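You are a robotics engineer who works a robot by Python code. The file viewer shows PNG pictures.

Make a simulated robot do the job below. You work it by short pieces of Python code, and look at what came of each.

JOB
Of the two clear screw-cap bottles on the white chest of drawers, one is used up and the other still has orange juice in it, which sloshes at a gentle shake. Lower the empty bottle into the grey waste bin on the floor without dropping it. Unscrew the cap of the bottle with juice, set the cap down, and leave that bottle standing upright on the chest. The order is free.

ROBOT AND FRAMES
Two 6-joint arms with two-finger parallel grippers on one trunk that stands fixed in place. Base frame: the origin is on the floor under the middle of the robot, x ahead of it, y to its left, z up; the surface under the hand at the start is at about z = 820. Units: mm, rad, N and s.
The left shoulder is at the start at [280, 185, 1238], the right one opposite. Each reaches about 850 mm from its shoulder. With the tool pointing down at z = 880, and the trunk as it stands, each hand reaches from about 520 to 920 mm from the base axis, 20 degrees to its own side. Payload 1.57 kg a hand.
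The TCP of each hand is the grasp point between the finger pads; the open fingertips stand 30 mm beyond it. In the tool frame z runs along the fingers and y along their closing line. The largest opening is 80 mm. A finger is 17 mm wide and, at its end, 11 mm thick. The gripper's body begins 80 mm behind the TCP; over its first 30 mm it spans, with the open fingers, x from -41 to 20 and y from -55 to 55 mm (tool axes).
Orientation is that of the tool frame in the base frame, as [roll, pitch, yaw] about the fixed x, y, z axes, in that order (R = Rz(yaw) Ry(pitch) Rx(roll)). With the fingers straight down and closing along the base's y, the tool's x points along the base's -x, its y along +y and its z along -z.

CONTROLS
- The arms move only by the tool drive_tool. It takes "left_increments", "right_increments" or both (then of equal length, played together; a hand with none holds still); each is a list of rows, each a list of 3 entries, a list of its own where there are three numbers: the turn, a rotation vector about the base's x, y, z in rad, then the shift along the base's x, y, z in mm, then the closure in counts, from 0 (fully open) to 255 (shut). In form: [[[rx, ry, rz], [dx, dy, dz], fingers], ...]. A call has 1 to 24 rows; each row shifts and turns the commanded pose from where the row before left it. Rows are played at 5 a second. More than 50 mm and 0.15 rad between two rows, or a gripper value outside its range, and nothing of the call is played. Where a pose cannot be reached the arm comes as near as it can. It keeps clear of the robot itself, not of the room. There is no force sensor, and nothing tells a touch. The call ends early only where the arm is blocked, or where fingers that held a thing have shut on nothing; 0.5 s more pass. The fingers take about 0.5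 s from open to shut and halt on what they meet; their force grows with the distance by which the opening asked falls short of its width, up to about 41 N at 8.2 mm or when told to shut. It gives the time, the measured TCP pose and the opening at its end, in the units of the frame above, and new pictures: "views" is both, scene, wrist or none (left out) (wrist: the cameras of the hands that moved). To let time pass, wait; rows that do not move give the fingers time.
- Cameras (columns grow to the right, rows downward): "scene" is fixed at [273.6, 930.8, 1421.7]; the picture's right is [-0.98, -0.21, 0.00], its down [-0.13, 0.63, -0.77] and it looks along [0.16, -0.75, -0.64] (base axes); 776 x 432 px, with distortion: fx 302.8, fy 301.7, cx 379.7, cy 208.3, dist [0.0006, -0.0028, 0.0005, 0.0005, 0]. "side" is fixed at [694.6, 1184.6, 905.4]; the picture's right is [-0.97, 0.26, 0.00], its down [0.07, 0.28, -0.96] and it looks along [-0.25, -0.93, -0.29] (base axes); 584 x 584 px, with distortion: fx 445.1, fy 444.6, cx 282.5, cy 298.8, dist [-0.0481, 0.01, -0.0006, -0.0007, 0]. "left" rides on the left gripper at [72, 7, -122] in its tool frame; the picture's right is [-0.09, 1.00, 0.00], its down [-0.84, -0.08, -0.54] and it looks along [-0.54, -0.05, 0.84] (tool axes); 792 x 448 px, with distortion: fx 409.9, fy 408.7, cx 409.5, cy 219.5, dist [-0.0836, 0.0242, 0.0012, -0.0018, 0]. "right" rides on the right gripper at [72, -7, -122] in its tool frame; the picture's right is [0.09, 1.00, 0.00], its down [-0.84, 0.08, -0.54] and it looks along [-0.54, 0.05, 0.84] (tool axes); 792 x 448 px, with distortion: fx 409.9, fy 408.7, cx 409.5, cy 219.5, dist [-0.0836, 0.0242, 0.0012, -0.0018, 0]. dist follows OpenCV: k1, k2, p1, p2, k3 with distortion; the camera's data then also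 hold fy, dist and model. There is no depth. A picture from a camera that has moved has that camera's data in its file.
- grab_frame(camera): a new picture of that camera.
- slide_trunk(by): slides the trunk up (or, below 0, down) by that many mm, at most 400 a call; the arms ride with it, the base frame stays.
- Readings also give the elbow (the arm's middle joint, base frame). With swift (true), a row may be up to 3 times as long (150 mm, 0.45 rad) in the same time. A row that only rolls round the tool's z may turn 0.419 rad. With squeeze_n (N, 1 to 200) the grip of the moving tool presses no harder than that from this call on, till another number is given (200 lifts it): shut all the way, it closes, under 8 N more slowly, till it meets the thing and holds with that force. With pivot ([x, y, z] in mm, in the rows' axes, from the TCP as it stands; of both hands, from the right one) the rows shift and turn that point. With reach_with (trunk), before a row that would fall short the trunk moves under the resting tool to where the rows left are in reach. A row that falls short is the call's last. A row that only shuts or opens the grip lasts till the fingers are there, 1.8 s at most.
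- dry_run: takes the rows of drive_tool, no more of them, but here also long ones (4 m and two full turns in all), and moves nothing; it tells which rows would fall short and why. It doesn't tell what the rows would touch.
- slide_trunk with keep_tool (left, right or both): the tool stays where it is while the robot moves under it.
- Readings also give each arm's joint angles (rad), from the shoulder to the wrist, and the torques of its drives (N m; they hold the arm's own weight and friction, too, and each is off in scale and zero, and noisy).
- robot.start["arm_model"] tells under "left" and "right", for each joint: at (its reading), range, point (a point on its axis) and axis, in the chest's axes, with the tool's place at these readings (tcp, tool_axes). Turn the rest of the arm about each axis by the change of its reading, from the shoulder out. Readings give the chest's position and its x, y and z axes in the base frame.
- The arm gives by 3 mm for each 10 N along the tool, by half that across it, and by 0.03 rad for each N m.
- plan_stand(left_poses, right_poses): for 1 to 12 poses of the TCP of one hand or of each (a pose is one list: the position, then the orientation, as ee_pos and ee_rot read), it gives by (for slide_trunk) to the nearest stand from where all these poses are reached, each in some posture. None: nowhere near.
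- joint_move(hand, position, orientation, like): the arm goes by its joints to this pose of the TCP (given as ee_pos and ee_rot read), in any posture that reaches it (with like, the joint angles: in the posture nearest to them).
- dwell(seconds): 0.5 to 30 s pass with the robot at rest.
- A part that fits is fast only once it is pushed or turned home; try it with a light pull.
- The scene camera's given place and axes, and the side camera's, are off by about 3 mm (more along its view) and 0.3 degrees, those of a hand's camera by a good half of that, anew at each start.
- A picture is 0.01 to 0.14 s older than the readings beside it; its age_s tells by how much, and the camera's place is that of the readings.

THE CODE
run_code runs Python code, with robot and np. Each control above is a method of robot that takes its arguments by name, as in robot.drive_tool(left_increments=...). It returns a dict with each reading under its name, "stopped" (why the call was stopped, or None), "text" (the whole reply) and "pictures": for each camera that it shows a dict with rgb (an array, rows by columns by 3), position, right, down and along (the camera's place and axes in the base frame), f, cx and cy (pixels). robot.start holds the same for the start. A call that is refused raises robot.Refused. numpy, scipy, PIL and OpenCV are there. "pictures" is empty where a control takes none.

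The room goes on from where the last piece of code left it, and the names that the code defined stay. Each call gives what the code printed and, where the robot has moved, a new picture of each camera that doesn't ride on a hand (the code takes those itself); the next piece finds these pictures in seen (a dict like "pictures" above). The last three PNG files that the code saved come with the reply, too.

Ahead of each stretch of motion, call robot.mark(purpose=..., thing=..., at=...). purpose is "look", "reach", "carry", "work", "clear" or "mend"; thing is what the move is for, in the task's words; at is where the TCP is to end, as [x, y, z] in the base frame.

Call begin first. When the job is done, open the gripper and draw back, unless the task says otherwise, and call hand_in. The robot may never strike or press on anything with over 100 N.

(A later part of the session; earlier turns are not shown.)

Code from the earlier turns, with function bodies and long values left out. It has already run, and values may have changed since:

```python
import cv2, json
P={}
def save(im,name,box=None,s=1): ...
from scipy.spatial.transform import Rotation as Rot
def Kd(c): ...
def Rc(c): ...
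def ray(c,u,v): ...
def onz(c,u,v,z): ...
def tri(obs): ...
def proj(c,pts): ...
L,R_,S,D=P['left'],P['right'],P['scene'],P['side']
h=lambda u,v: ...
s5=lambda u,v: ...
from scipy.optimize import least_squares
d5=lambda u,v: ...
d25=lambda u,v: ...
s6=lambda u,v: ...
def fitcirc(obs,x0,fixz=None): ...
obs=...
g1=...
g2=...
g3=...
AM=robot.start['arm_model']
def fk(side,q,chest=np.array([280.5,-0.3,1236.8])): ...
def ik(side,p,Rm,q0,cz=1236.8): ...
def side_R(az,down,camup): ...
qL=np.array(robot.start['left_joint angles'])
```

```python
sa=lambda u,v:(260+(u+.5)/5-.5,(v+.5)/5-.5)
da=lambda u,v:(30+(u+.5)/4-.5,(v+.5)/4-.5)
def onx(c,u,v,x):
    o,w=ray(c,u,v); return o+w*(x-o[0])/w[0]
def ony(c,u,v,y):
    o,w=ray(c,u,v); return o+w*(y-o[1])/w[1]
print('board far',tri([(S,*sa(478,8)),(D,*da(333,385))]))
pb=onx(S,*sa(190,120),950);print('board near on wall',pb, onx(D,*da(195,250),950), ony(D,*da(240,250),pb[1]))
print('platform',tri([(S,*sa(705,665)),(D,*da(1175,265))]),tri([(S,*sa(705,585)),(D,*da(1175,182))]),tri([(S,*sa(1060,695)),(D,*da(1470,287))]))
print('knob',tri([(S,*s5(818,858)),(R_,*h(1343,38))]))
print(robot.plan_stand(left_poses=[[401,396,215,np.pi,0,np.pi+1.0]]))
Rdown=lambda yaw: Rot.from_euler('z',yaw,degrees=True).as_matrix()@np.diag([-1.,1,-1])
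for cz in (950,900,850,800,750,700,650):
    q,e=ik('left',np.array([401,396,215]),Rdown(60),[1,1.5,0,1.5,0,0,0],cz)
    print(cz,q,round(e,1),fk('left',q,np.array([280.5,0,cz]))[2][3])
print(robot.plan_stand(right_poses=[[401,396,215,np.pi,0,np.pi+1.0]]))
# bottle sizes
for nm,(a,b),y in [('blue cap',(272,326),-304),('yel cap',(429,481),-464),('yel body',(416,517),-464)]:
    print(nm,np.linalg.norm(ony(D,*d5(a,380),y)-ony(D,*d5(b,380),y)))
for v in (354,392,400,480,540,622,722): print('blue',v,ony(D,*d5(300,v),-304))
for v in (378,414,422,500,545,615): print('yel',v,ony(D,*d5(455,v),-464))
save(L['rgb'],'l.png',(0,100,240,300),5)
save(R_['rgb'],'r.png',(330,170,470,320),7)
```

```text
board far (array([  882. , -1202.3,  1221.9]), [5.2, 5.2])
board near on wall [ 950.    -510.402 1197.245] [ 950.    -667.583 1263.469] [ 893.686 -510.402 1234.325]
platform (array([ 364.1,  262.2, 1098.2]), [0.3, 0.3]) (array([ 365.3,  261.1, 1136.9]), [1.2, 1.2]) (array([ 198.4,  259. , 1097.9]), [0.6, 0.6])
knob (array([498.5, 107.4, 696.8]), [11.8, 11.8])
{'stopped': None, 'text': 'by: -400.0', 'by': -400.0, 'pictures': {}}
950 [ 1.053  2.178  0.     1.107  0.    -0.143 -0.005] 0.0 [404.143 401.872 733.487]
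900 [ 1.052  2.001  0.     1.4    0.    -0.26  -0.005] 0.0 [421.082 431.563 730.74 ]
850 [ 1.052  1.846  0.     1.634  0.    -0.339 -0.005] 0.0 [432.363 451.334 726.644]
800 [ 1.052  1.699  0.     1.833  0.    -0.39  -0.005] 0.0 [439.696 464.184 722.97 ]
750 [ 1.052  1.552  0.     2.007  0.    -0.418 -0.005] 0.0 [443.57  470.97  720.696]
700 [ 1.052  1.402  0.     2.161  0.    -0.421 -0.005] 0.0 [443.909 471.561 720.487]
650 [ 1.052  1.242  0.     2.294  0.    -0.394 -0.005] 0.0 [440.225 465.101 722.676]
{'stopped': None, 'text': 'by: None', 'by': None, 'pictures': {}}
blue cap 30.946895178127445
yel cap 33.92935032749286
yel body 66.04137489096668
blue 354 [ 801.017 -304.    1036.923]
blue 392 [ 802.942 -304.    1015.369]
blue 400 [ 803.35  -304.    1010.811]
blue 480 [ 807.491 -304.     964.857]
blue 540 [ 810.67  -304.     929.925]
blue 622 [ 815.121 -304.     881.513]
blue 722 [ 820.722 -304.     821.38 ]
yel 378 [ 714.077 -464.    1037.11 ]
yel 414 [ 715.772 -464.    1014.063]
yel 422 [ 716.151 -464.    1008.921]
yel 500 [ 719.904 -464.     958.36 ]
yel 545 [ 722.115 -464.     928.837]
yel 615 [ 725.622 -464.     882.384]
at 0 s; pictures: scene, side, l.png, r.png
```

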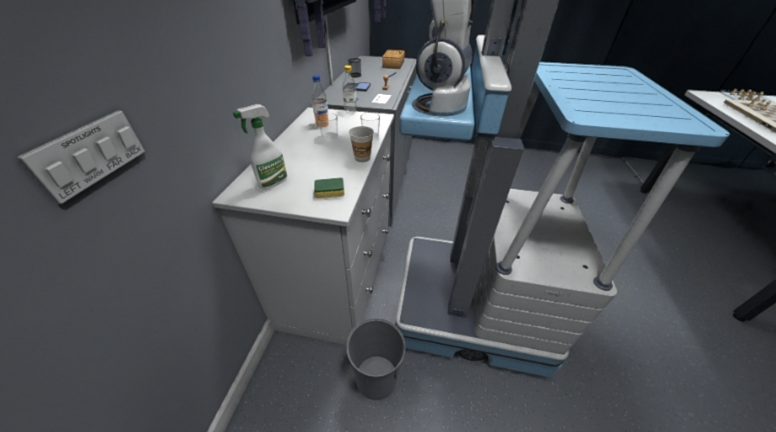

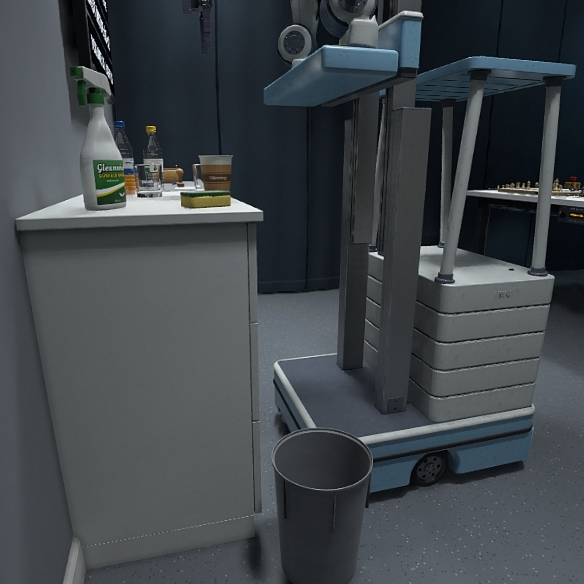

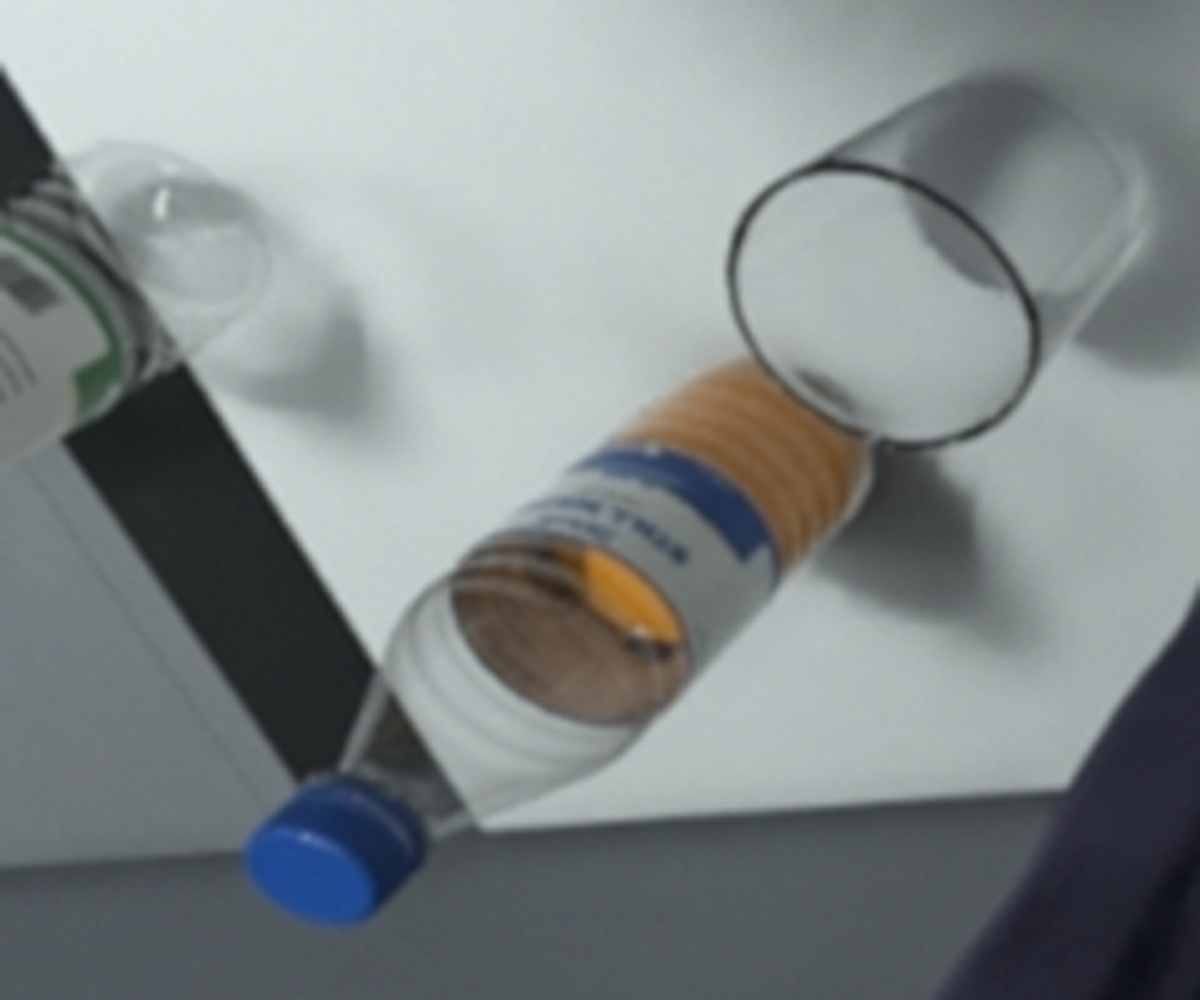

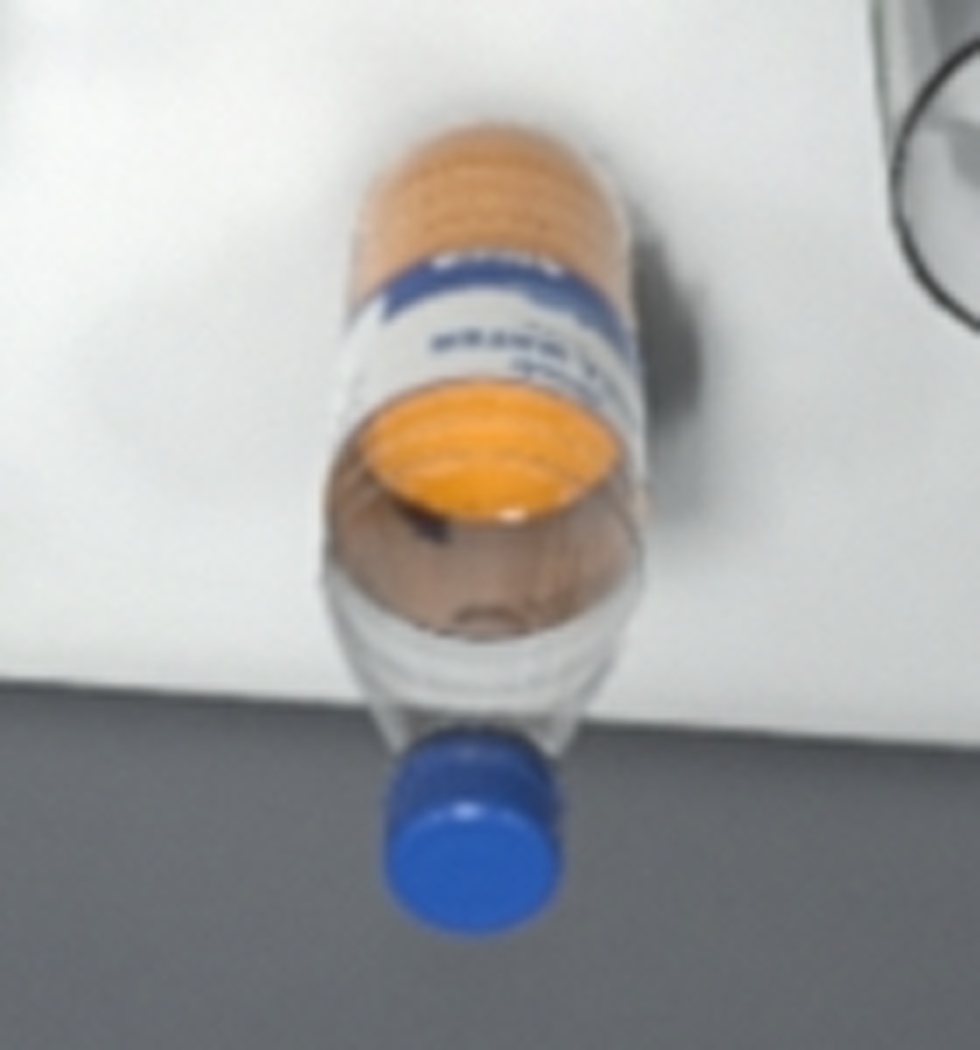

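```python
ST=dict(robot.start)
def pose(side): return np.array(ST[side+'_ee_pos'],float),Rot.from_euler('xyz',ST[side+'_ee_rot']).as_matrix()
def joints(side): return np.array(ST[side+'_joint angles'])
def cz(): return ST['chest position'][2]
def prof(n,ramp=3):
    v=np.minimum(1,np.minimum((np.arange(n)+1)/(ramp+.5),(n-np.arange(n))/(ramp+.5)));return np.cumsum(v)/v.sum()
def rows_from(start,poses,grip):
    p,Rm=start;out=[]
    g=np.broadcast_to(grip,(len(poses),))
    for (pp,RR),gg in zip(poses,g):
        out.append([Rot.from_matrix(RR@Rm.T).as_rotvec().tolist(),(pp-p).tolist(),int(round(gg))]);p,Rm=pp,RR
    return out
def jpath(side,p1,R1,qg,n,ramp=3,start=None,q0=None):
    p0,R0=start or pose(side)
    q0,e0=ik(side,p0,R0,joints(side) if q0 is None else q0,cz());q1,e1=ik(side,np.array(p1,float),R1,qg,cz())
    print(side,'goal q',q1,round(e0,2),round(e1,2))
    ch=np.array([280.5,-.3,cz()])
    F=[fk(side,q0+(q1-q0)*s,ch) for s in prof(n,ramp)]
    return [(f[0],Rot.from_matrix(f[1]).as_matrix()) for f in F],F
def bez(pts,s):
    pts=[np.array(p,float) for p in pts]
    while len(pts)>1: pts=[a+(b-a)*s for a,b in zip(pts,pts[1:])]
    return pts[0]
def cpath(start,ctrl,R1,n,ramp=3,rv=None):
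    p0,R0=start
    if rv is None: rv=Rot.from_matrix(R1@R0.T).as_rotvec()
    return [(bez([p0]+list(ctrl),s),Rot.from_rotvec(np.array(rv)*s).as_matrix()@R0) for s in prof(n,ramp)]
def mx(rows): return round(max(np.linalg.norm(r[0]) for r in rows),3),round(max(np.linalg.norm(r[1]) for r in rows),1)
def show(r):
    ST.update({k:v for k,v in r.items() if k!='pictures'});print(r['text'])
cnt=lambda w:int(round(255*(1-w/80)))
RL=side_R(-15,25,0)
pl,Fl=jpath('left',[700,-278,1010],RL,[-.9,1.2,0,1.4,.9,-.7,-.5],24)
pr=cpath(pose('right'),[[720,-310,1272],[798,-304,1230],[798,-304,1125]],None,24,ramp=2,rv=[0,0,-3.10])
rl=rows_from(pose('left'),pl,0);rr=rows_from(pose('right'),pr,np.linspace(0,cnt(52),24))
print(mx(rl),mx(rr))
q=joints('right')
def chain(f):
    pts=[f[2][1],f[2][3],f[2][5],f[0]+30*f[1][:,2]]
    return np.vstack([np.linspace(a,b,15) for a,b in zip(pts,pts[1:])]+[f[0]+f[1]@np.array([72,0,-122])])
for (p,Rm),fl in zip(pr,Fl):
    q,e=ik('right',p,Rm,q);fr=fk('right',q)
    d=np.linalg.norm(chain(fl)[:,None]-chain(fr)[None],axis=2).min()
    print(fl[0].round(),p.round(),round(d),round(e,1))
print(q)
print(robot.dry_run(left_increments=rl,right_increments=rr)['text'])
```

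```text
left goal q [-1.073  1.104  0.     1.594  1.044 -0.864 -0.421] 0.0 0.0
(np.float64(0.081), np.float64(36.6)) (np.float64(0.138), np.float64(23.2))
[ 617.  111. 1257.] [ 540. -313. 1272.] 364 0.0
[ 629.   95. 1250.] [ 560. -313. 1272.] 365 0.0
[ 646.   69. 1240.] [ 583. -312. 1271.] 363 0.0
[ 663.   39. 1229.] [ 605. -312. 1269.] 352 0.0
[ 679.    9. 1218.] [ 625. -311. 1267.] 323 0.0
[ 693.  -20. 1207.] [ 645. -311. 1265.] 291 0.0
[ 705.  -50. 1197.] [ 663. -310. 1262.] 260 0.0
[ 716.  -78. 1186.] [ 680. -310. 1258.] 231 0.0
[ 725. -105. 1176.] [ 695. -309. 1254.] 207 0.0
[ 732. -130. 1165.] [ 710. -308. 1249.] 187 0.0
[ 738. -154. 1154.] [ 723. -308. 1244.] 165 0.0
[ 742. -176. 1143.] [ 735. -307. 1238.] 147 0.0
[ 745. -196. 1131.] [ 746. -307. 1231.] 131 0.0
[ 746. -215. 1119.] [ 756. -306. 1224.] 119 0.0
[ 746. -231. 1106.] [ 765. -306. 1216.] 111 0.0
[ 745. -244. 1093.] [ 773. -306. 1207.] 107 0.0
[ 742. -256. 1080.] [ 779. -305. 1198.] 107 0.0
[ 738. -265. 1067.] [ 785. -305. 1188.] 110 0.0
[ 732. -272. 1054.] [ 790. -305. 1178.] 114 0.0
[ 725. -276. 1042.] [ 793. -304. 1166.] 119 0.0
[ 717. -279. 1030.] [ 796. -304. 1154.] 123 0.0
[ 709. -279. 1019.] [ 797. -304. 1141.] 121 0.0
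[ 703. -279. 1013.] [ 798. -304. 1131.] 115 0.0
[ 700. -278. 1010.] [ 798. -304. 1125.] 113 0.0
[0.226 0.77  0.    1.262 0.    1.109 2.877]
every row is in reach
at 0 s; pictures: scene, side
```

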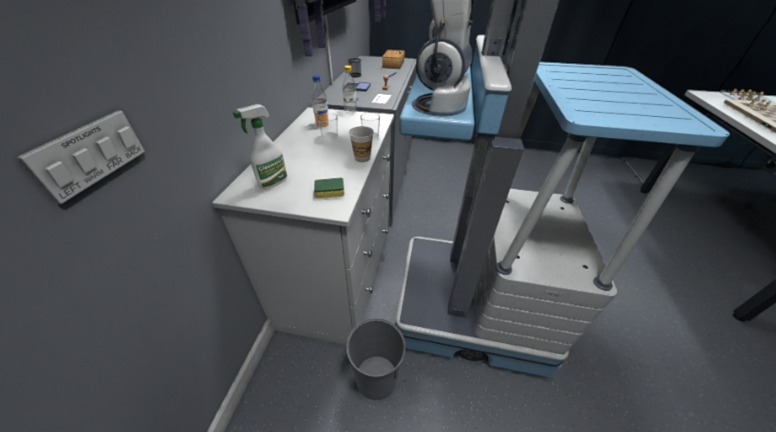

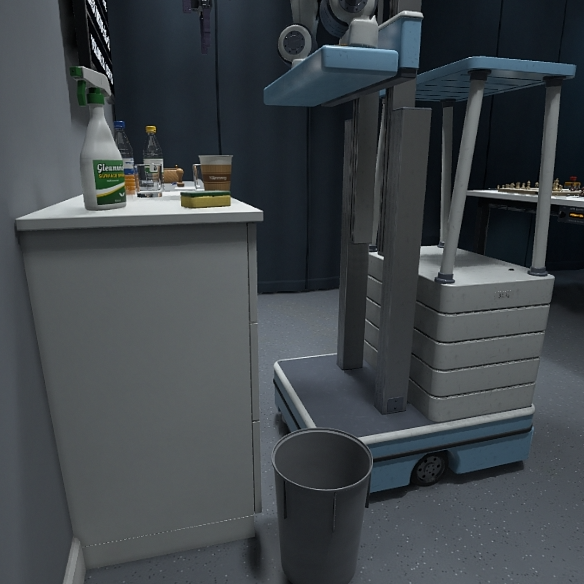

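```python
def wpath(side,ctrl,R1,qg,n,ramp=3,start=None,q0=None):
    # TCP on a Bezier curve, wrist joints blended evenly
    p0,R0=start or pose(side)
    q0,e0=ik(side,p0,R0,joints(side) if q0 is None else q0,cz());q1,e1=ik(side,np.array(ctrl[-1],float),R1,qg,cz())
    print(side,'q0',q0,'goal q',q1,round(e0,2),round(e1,2))
    ch=np.array([280.5,-.3,cz()]);F=[];Q=[]
    for s in prof(n,ramp):
        q=q0+(q1-q0)*s;p=bez([p0]+list(ctrl),s)
        def f(x):
            qq=q.copy();qq[[0,1,3]]=x;return fk(side,qq,ch)[0]-p
        q[[0,1,3]]=least_squares(f,q[[0,1,3]]).x
        F.append(fk(side,q,ch));Q.append(q)
    return [(f[0],Rot.from_matrix(f[1]).as_matrix()) for f in F],F,Q
pl,Fl,Q=wpath('left',[[645,-245,1150],[700,-278,1010]],RL,[-.9,1.2,0,1.4,.9,-.7,-.5],24)
rl=rows_from(pose('left'),pl,0);print(mx(rl))
q=joints('right')
for (p,Rm),fl in zip(pr,Fl):
    q,e=ik('right',p,Rm,q);fr=fk('right',q)
    d=np.linalg.norm(chain(fl)[:,None]-chain(fr)[None],axis=2).min()
    print(fl[0].round(),fl[1][:,2],round(d),round(e,1))
print(robot.dry_run(left_increments=rl,right_increments=rr)['text'])
```

```text
left q0 [-0.193  0.056  0.     1.904  0.002  1.182  0.191] goal q [-1.073  1.104  0.     1.594  1.044 -0.864 -0.421] 0.0 0.0
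(np.float64(0.084), np.float64(32.8))
[ 612.  110. 1257.] [ 0.013 -0.017 -1.   ] 363 0.0
[ 614.   91. 1251.] [ 0.038 -0.05  -0.998] 362 0.0
[ 616.   63. 1242.] [ 0.071 -0.098 -0.993] 357 0.0
[ 620.   33. 1232.] [ 0.105 -0.153 -0.983] 341 0.0
[ 623.    3. 1221.] [ 0.135 -0.204 -0.969] 306 0.0
[ 627.  -25. 1210.] [ 0.164 -0.252 -0.954] 276 0.0
[ 631.  -51. 1199.] [ 0.193 -0.294 -0.936] 250 0.0
[ 634.  -76. 1188.] [ 0.222 -0.331 -0.917] 230 0.0
[ 638. -100. 1177.] [ 0.253 -0.362 -0.897] 216 0.0
[ 642. -122. 1166.] [ 0.287 -0.388 -0.876] 201 0.0
[ 646. -143. 1154.] [ 0.324 -0.408 -0.854] 188 0.0
[ 650. -162. 1143.] [ 0.363 -0.422 -0.831] 177 0.0
[ 654. -180. 1131.] [ 0.405 -0.43  -0.807] 168 0.0
[ 659. -196. 1119.] [ 0.449 -0.433 -0.781] 162 0.0
[ 663. -211. 1107.] [ 0.496 -0.43  -0.754] 157 0.0
[ 668. -225. 1095.] [ 0.545 -0.422 -0.725] 153 0.0
[ 672. -237. 1083.] [ 0.595 -0.408 -0.692] 150 0.0
[ 677. -247. 1070.] [ 0.646 -0.39  -0.656] 147 0.0
[ 682. -257. 1058.] [ 0.697 -0.366 -0.616] 140 0.0
[ 686. -264. 1045.] [ 0.748 -0.337 -0.572] 130 0.0
[ 691. -271. 1032.] [ 0.797 -0.303 -0.522] 122 0.0
[ 696. -275. 1021.] [ 0.837 -0.271 -0.475] 117 0.0
[ 699. -277. 1014.] [ 0.863 -0.247 -0.44 ] 114 0.0
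[ 700. -278. 1010.] [ 0.875 -0.235 -0.423] 113 0.0
every row is in reach
at 0 s; pictures: scene, side
```

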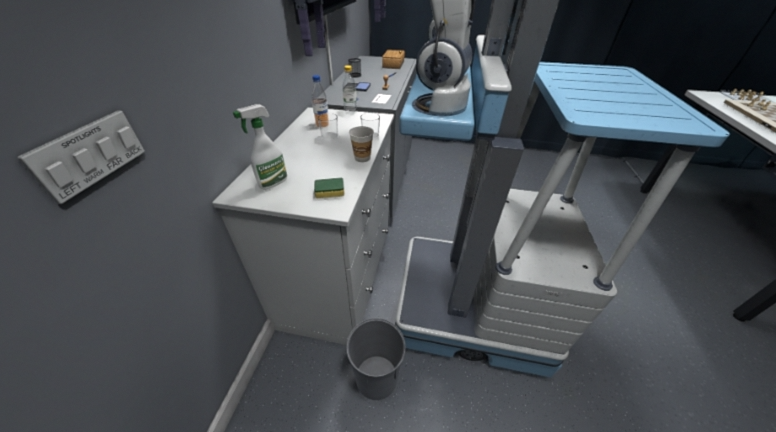

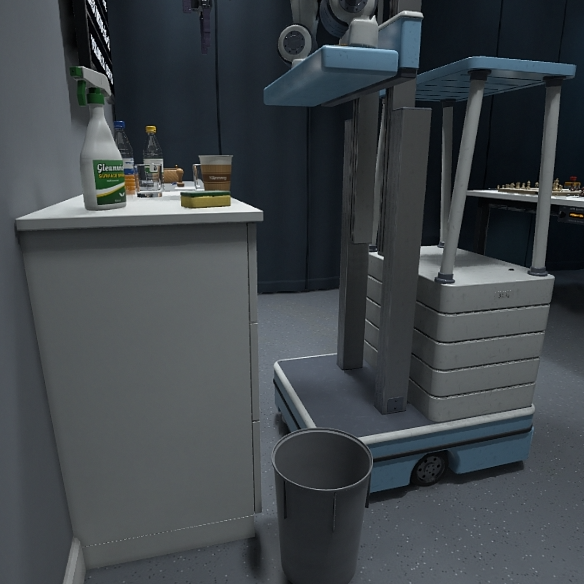

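```python
robot.mark(purpose='reach',thing='bottle with juice (left hand) and its cap (right hand)',at=[795,-303,925])
r=robot.drive_tool(left_increments=rl,right_increments=rr,views='both');show(r)
def grab():
    return {c:robot.grab_frame(camera=c)['pictures'][c] for c in ['scene','side','left','right']}
P1=grab()
save(P1['left']['rgb'],'l.png',s=2);save(P1['right']['rgb'],'r.png',s=2);save(P1['side']['rgb'],'d.png',(60,0,320,230),5)
```

```text
time_s: 5.3
left_ee_pos: [699.1, -276.2, 1010.8]
left_ee_rot: [3.138, 1.131, 2.878]
left_width: 79.8
left_joint angles: [-1.073, 1.105, 0.0, 1.599, 1.045, -0.864, -0.421]
left_joint torques: [-0.47, -17.1, -0.28, -4.93, -0.34, -0.79, -0.12]
left_elbow: [429.7, -85.6, 1354.0]
right_ee_pos: [797.5, -303.7, 1126.5]
right_ee_rot: [-3.139, 0.005, 0.039]
right_width: 53.1
right_joint angles: [0.227, 0.777, 0.0, 1.25, 0.002, 1.121, 2.876]
right_joint torques: [-0.42, -17.11, -0.6, -4.53, 0.05, -0.09, 0.06]
right_elbow: [529.1, -242.1, 1448.1]
left joints allow a turn about the tool's z of: [2.618, -3.316]
right joints allow a turn about the tool's z of: [0.0, -5.76]
trunk travel left (down, up): [-833.0, 157.0]
chest position: [280.5, -0.3, 1236.8]
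chest axes: [[1.0, 0.0, -0.0001], [0.0, 1.0, 0.0001], [0.0001, -0.0001, 1.0]]
at 5 s; pictures: scene, side, l.png, r.png, d.png
```

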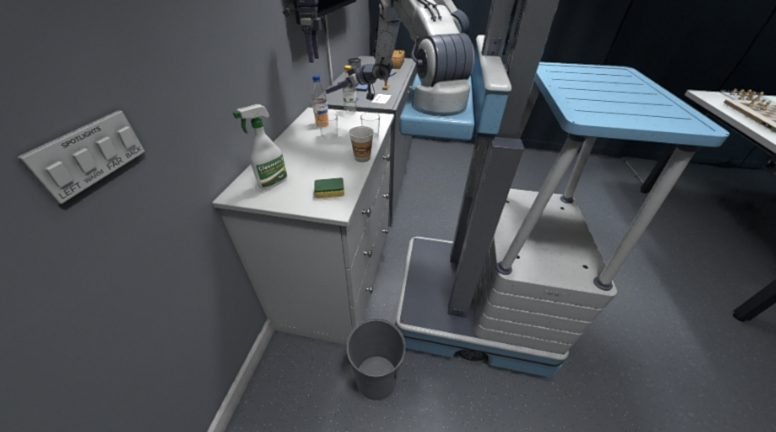

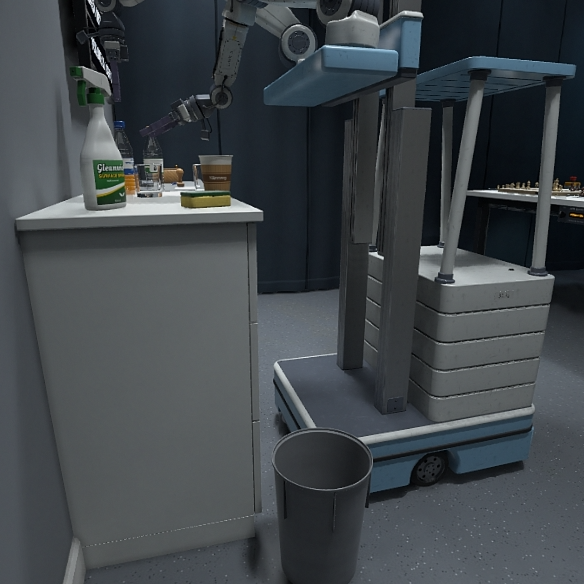

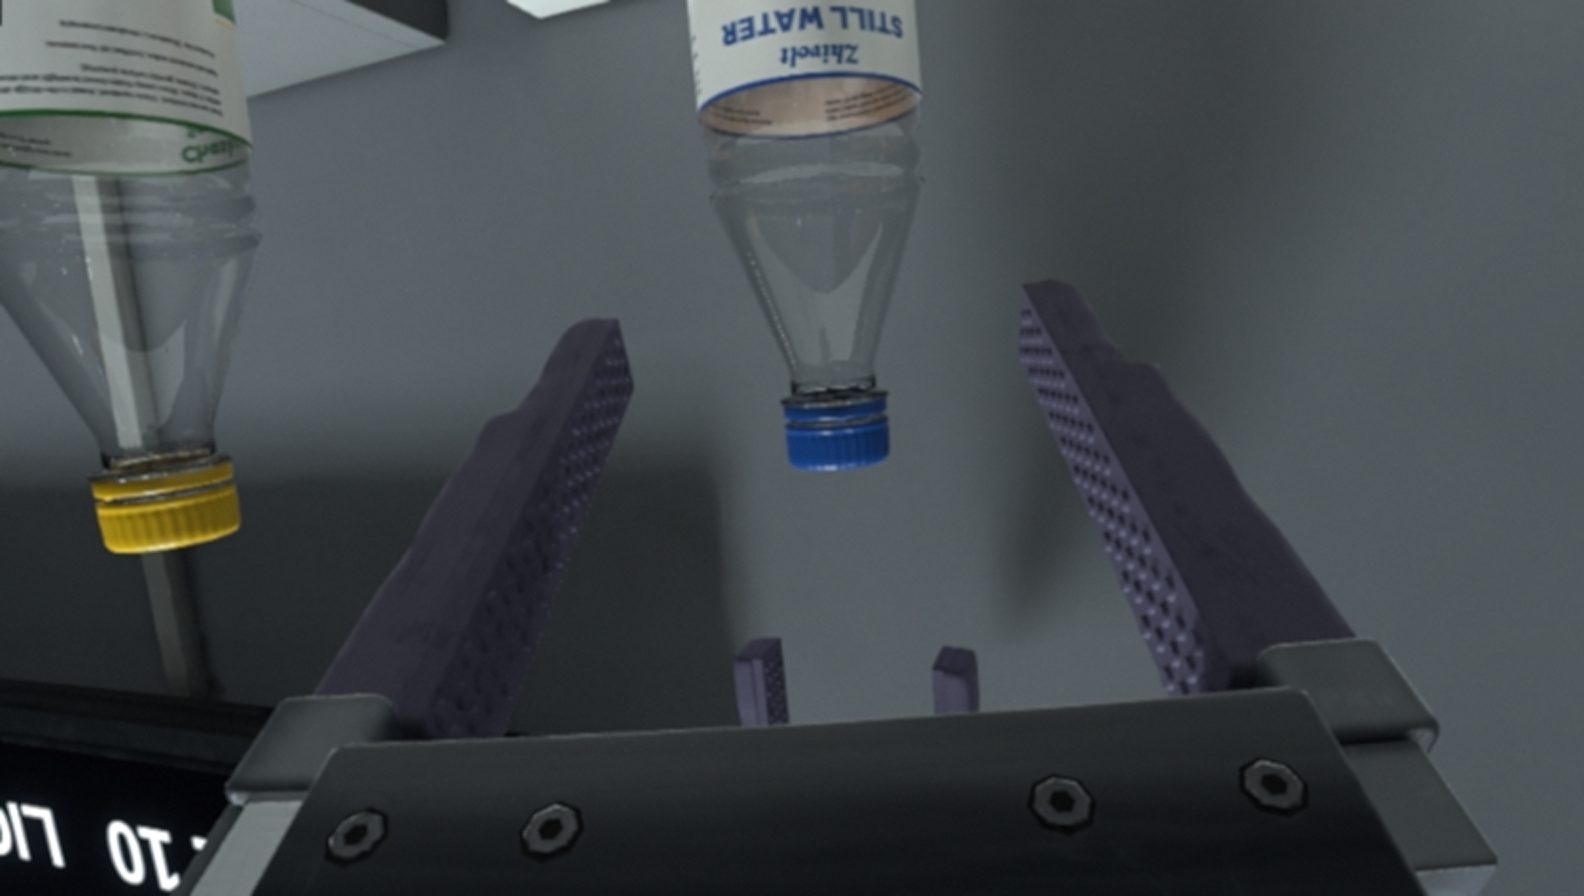

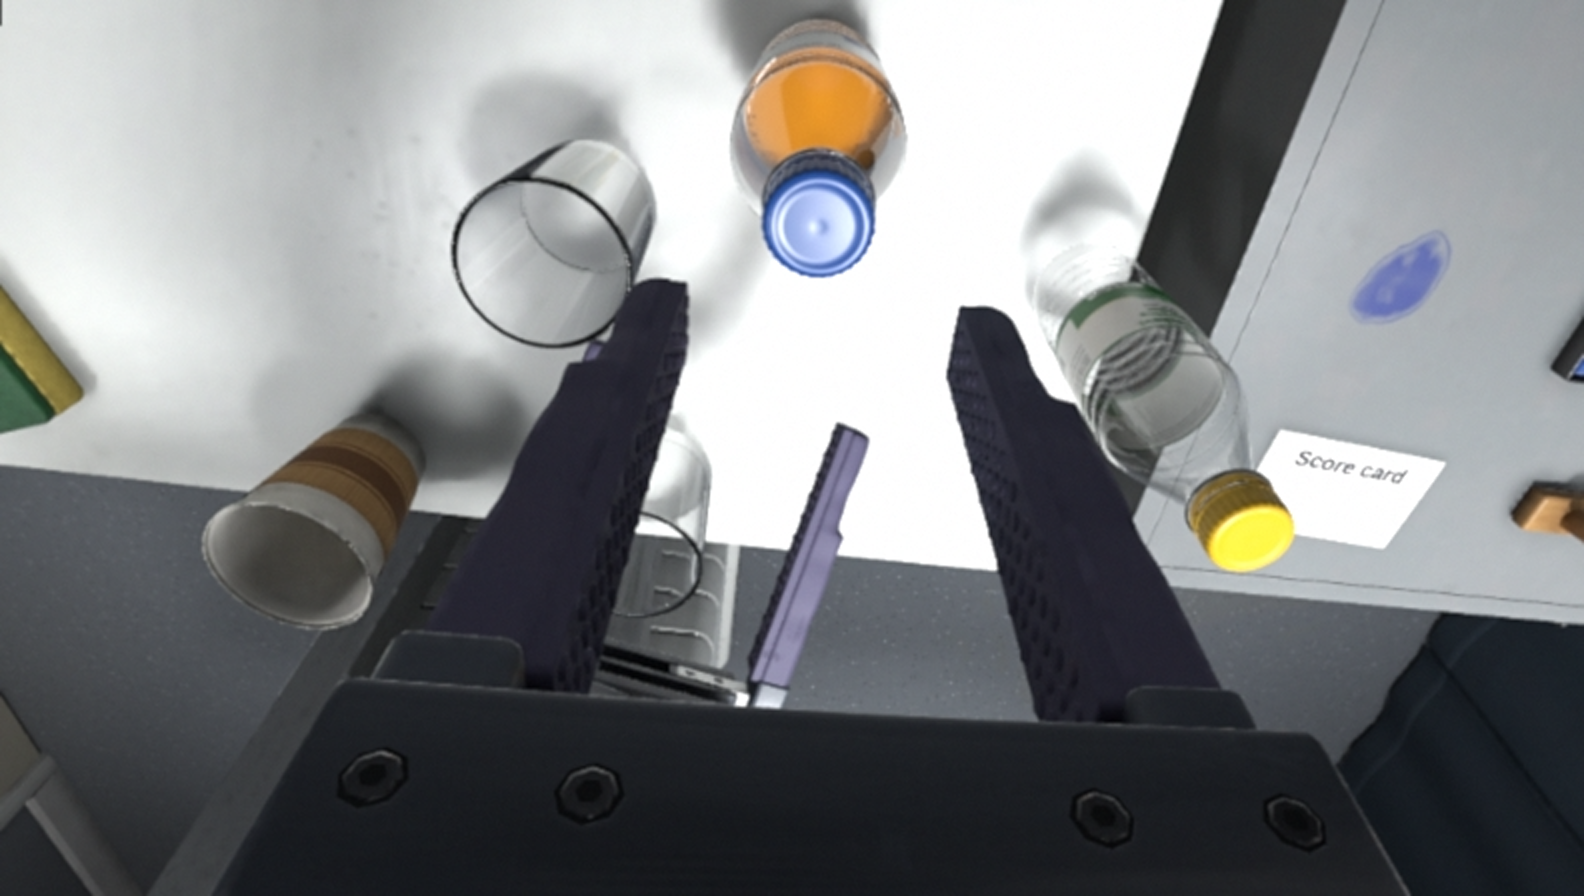

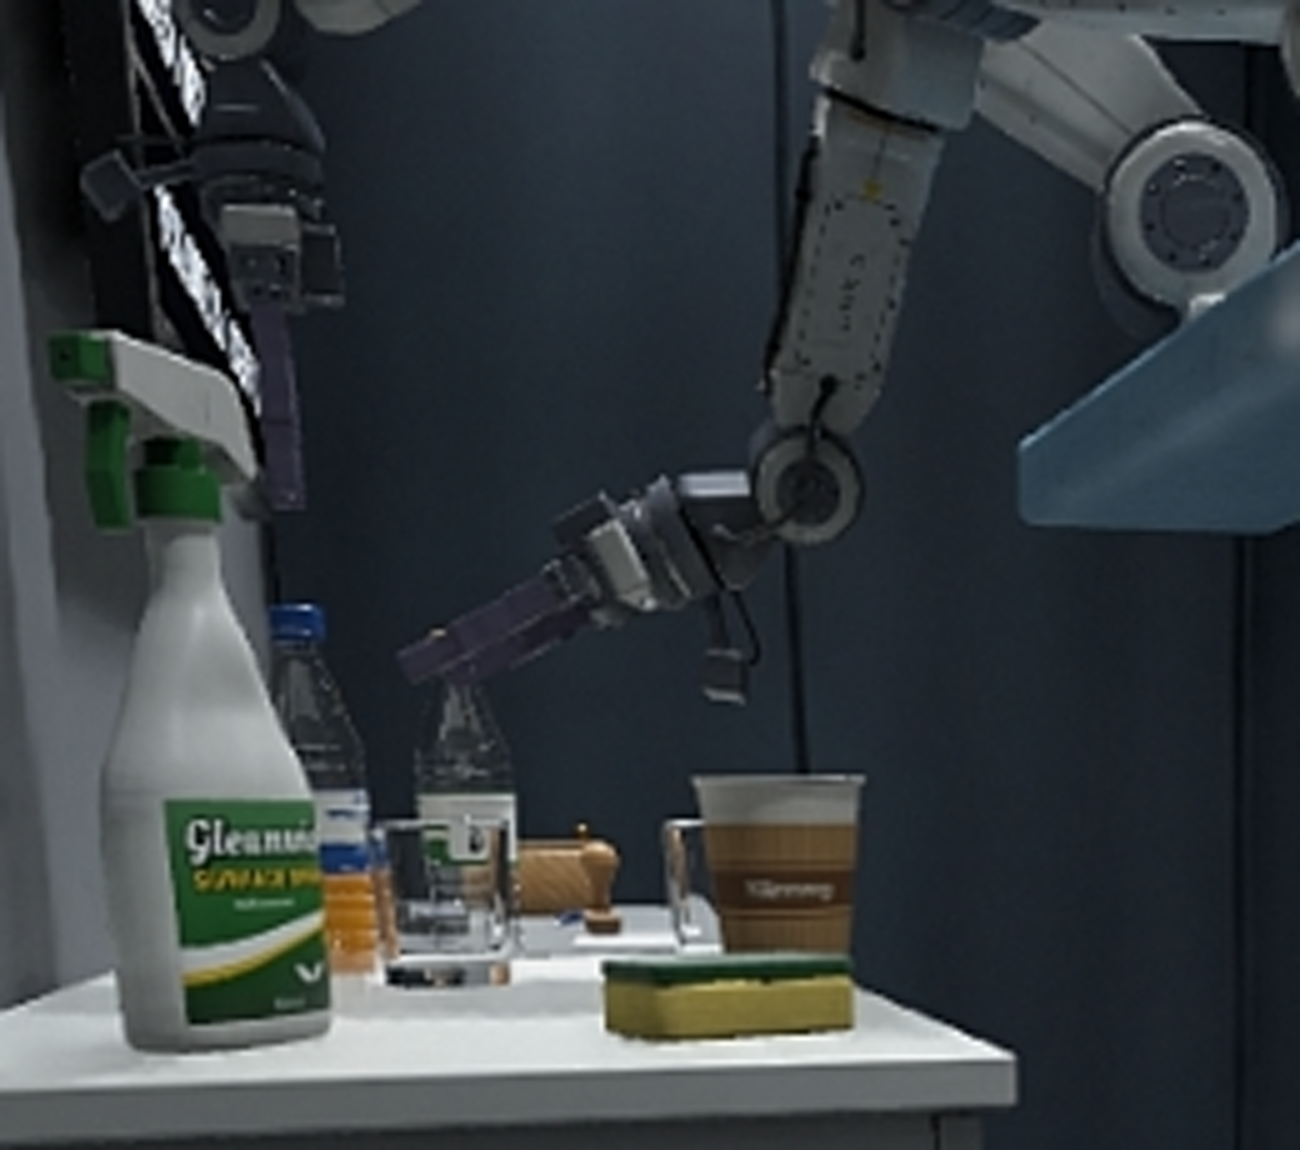

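```python
L1,R1=P1['left'],P1['right']
print('blue top',tri([(L1,*h(839,461)),(R1,*h(819,228))]),tri([(L1,*h(839,461)),(R1,*h(819,228)),(L,*h(128,545)),(R_,*h(795,583))]))
print('yel top',tri([(L1,*h(176,536)),(R1,*h(1250,538))]))
def onaxis(c,u,v,xy,rad=0):
    o,w=ray(c,u,v);d=np.array(xy)-o[:2];n=np.linalg.norm(d);t=(n-rad)/(w[:2]@d/n);return (o+w*t).round(1)
for nm,p,rad in [('top near',(839,470),14),('cap bottom near',(837,428),15.5),('ring top',(836,420),15.5),('ring bottom',(836,406),15.5),('capL',(786,440),0),('capR',(889,436),0),('flangeL',(781,402),0),('flangeR',(888,394),0),('labelL',(698,112),0),('labelR',(922,96),0),('shL',(710,198),0),('shR',(925,180),0)]:
    print(nm,onaxis(L1,*h(*p),(798,-304),rad))
for nm,p,rad in [('top near',(172,549),14),('cap bottom near',(166,497),15.5),('capL',(97,515),0),('capR',(238,495),0),('labelR',(252,150),0)]:
    print(nm,onaxis(L1,*h(*p),(708,-455),rad))
# right finger tips as the left camera sees them
p,Rm=pose('right')
for sy in (-1,1):
    for sx in (-8.5,8.5):
        print(sy,sx,(proj(L1,p+Rm@np.array([sx,sy*26.5,30]))+.5)*2)
p,Rm=pose('left')
for sy in (-1,1):
    for sx in (-8.5,8.5):
        print('left tips in R',sy,sx,(proj(R1,p+Rm@np.array([sx,sy*40,30]))+.5)*2,'own',(proj(L1,p+Rm@np.array([sx,sy*40,30]))+.5)*2)
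g1b=[(R1,*h(*p)) for p in [(453,252),(530,179),(630,260),(555,346),(480,315),(600,205),(475,198)]]
print(fitcirc(g1+g1b,[700,-150,900,38]))
save(L1['rgb'],'l.png',(340,160,520,370),5);save(R1['rgb'],'r.png',(330,0,490,160),6)
```

```text
blue top (array([ 800.6, -303.4, 1036. ]), [0.2, 0.2]) (array([ 797.6, -303.1, 1032.7]), [2.9, 1.9, 1.2, 2.1])
yel top (array([ 711.4, -465.2, 1034.4]), [1.4, 1.4])
top near [ 784.9 -299.1 1036. ]
cap bottom near [ 783.5 -298.3 1023.7]
ring top [ 783.5 -298.3 1021.4]
ring bottom [ 783.6 -298.  1017.5]
capL [ 793.9 -317.6 1027.9]
capR [ 802.9 -287.9 1029.3]
flangeL [ 793.8 -318.  1016.3]
flangeR [ 803.  -287.3 1016.6]
labelL [ 789.  -333.7  929.9]
labelR [ 807.8 -271.4  930.8]
shL [ 789.4 -332.6  954.8]
shR [ 807.5 -272.4  954.9]
top near [ 696.5 -445.8 1035. ]
cap bottom near [ 696.4 -444.1 1021.8]
capL [ 692.3 -465.2 1025.1]
capR [ 717.9 -448.6 1025.8]
labelR [ 731.1 -440.   933.5]
-1 -8.5 [[929.761 669.708]]
-1 8.5 [[941.003 647.018]]
1 -8.5 [[763.342 659.622]]
1 8.5 [[783.464 639.071]]
left tips in R -1 -8.5 [[844.937 434.253]] own [[636.848 391.835]]
left tips in R -1 8.5 [[836.185 427.093]] own [[619.42  319.215]]
left tips in R 1 -8.5 [[622.419 356.774]] own [[1014.509  361.447]]
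left tips in R 1 8.5 [[626.048 353.717]] own [[1017.2    285.616]]
(array([ 724.5, -191. ,  907.5,   39.7]), np.float64(4.3))
at 5 s; pictures: l.png, r.png
```

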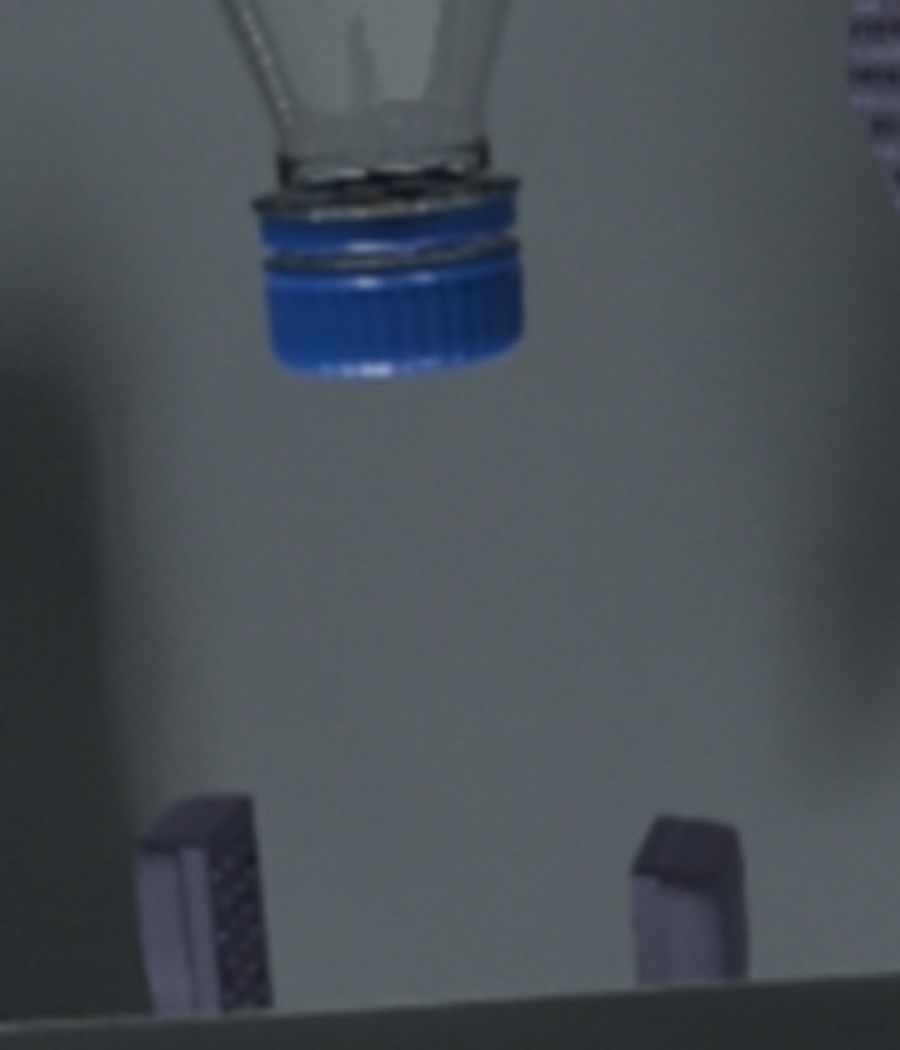

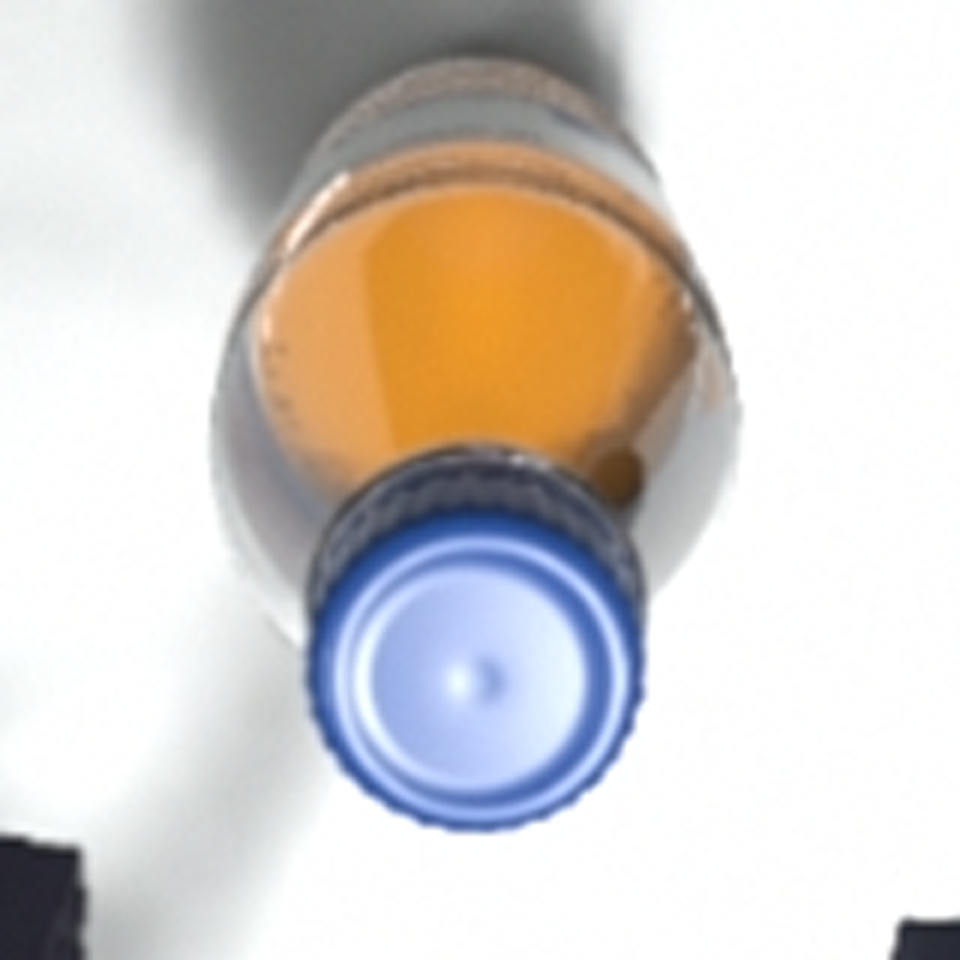

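```python
B=np.array([800.6,-303.4])
gl=np.r_[B,921]-6*RL[:,2]
RR0=Rdown(np.degrees(0.039-np.pi))
pl=cpath(pose('left'),[[778,-297.4,985],gl],RL,11)
pr=cpath(pose('right'),[[*B,1090],[*B,1054]],RR0,11)
rl=rows_from(pose('left'),pl,0);rr=rows_from(pose('right'),pr,cnt(52))
t=robot.dry_run(left_increments=rl,right_increments=rr)['text'];print(t)
if t.startswith('every'):
    show(robot.drive_tool(left_increments=rl,right_increments=rr))
    P2=grab()
    save(P2['left']['rgb'],'l.png',s=2);save(P2['right']['rgb'],'r.png',s=2);save(P2['side']['rgb'],'d.png',(60,0,320,230),5)
```

```text
every row is in reach
time_s: 7.9
left_ee_pos: [795.3, -301.2, 920.5]
left_ee_rot: [-3.138, 1.143, 2.888]
left_width: 79.8
left_joint angles: [-0.941, 1.51, 0.0, 0.967, 1.089, -0.703, -0.644]
left_joint torques: [0.04, -19.2, -0.24, -6.02, -0.6, -0.58, -0.04]
left_elbow: [476.4, -83.2, 1221.9]
right_ee_pos: [801.2, -303.4, 1053.8]
right_ee_rot: [3.139, -0.005, 0.04]
right_width: 53.1
right_joint angles: [0.223, 0.881, 0.0, 1.312, -0.003, 0.942, 2.882]
right_joint torques: [-0.58, -17.48, -0.49, -4.39, 0.04, -0.1, 0.06]
right_elbow: [546.3, -248.4, 1422.1]
left joints allow a turn about the tool's z of: [2.269, -3.665]
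right joints allow a turn about the tool's z of: [0.0, -5.76]
trunk travel left (down, up): [-833.0, 157.0]
chest position: [280.6, -0.3, 1236.8]
chest axes: [[1.0, 0.0, -0.0001], [0.0, 1.0, 0.0001], [0.0001, -0.0001, 1.0]]
at 8 s; pictures: scene, side, l.png, r.png, d.png
```

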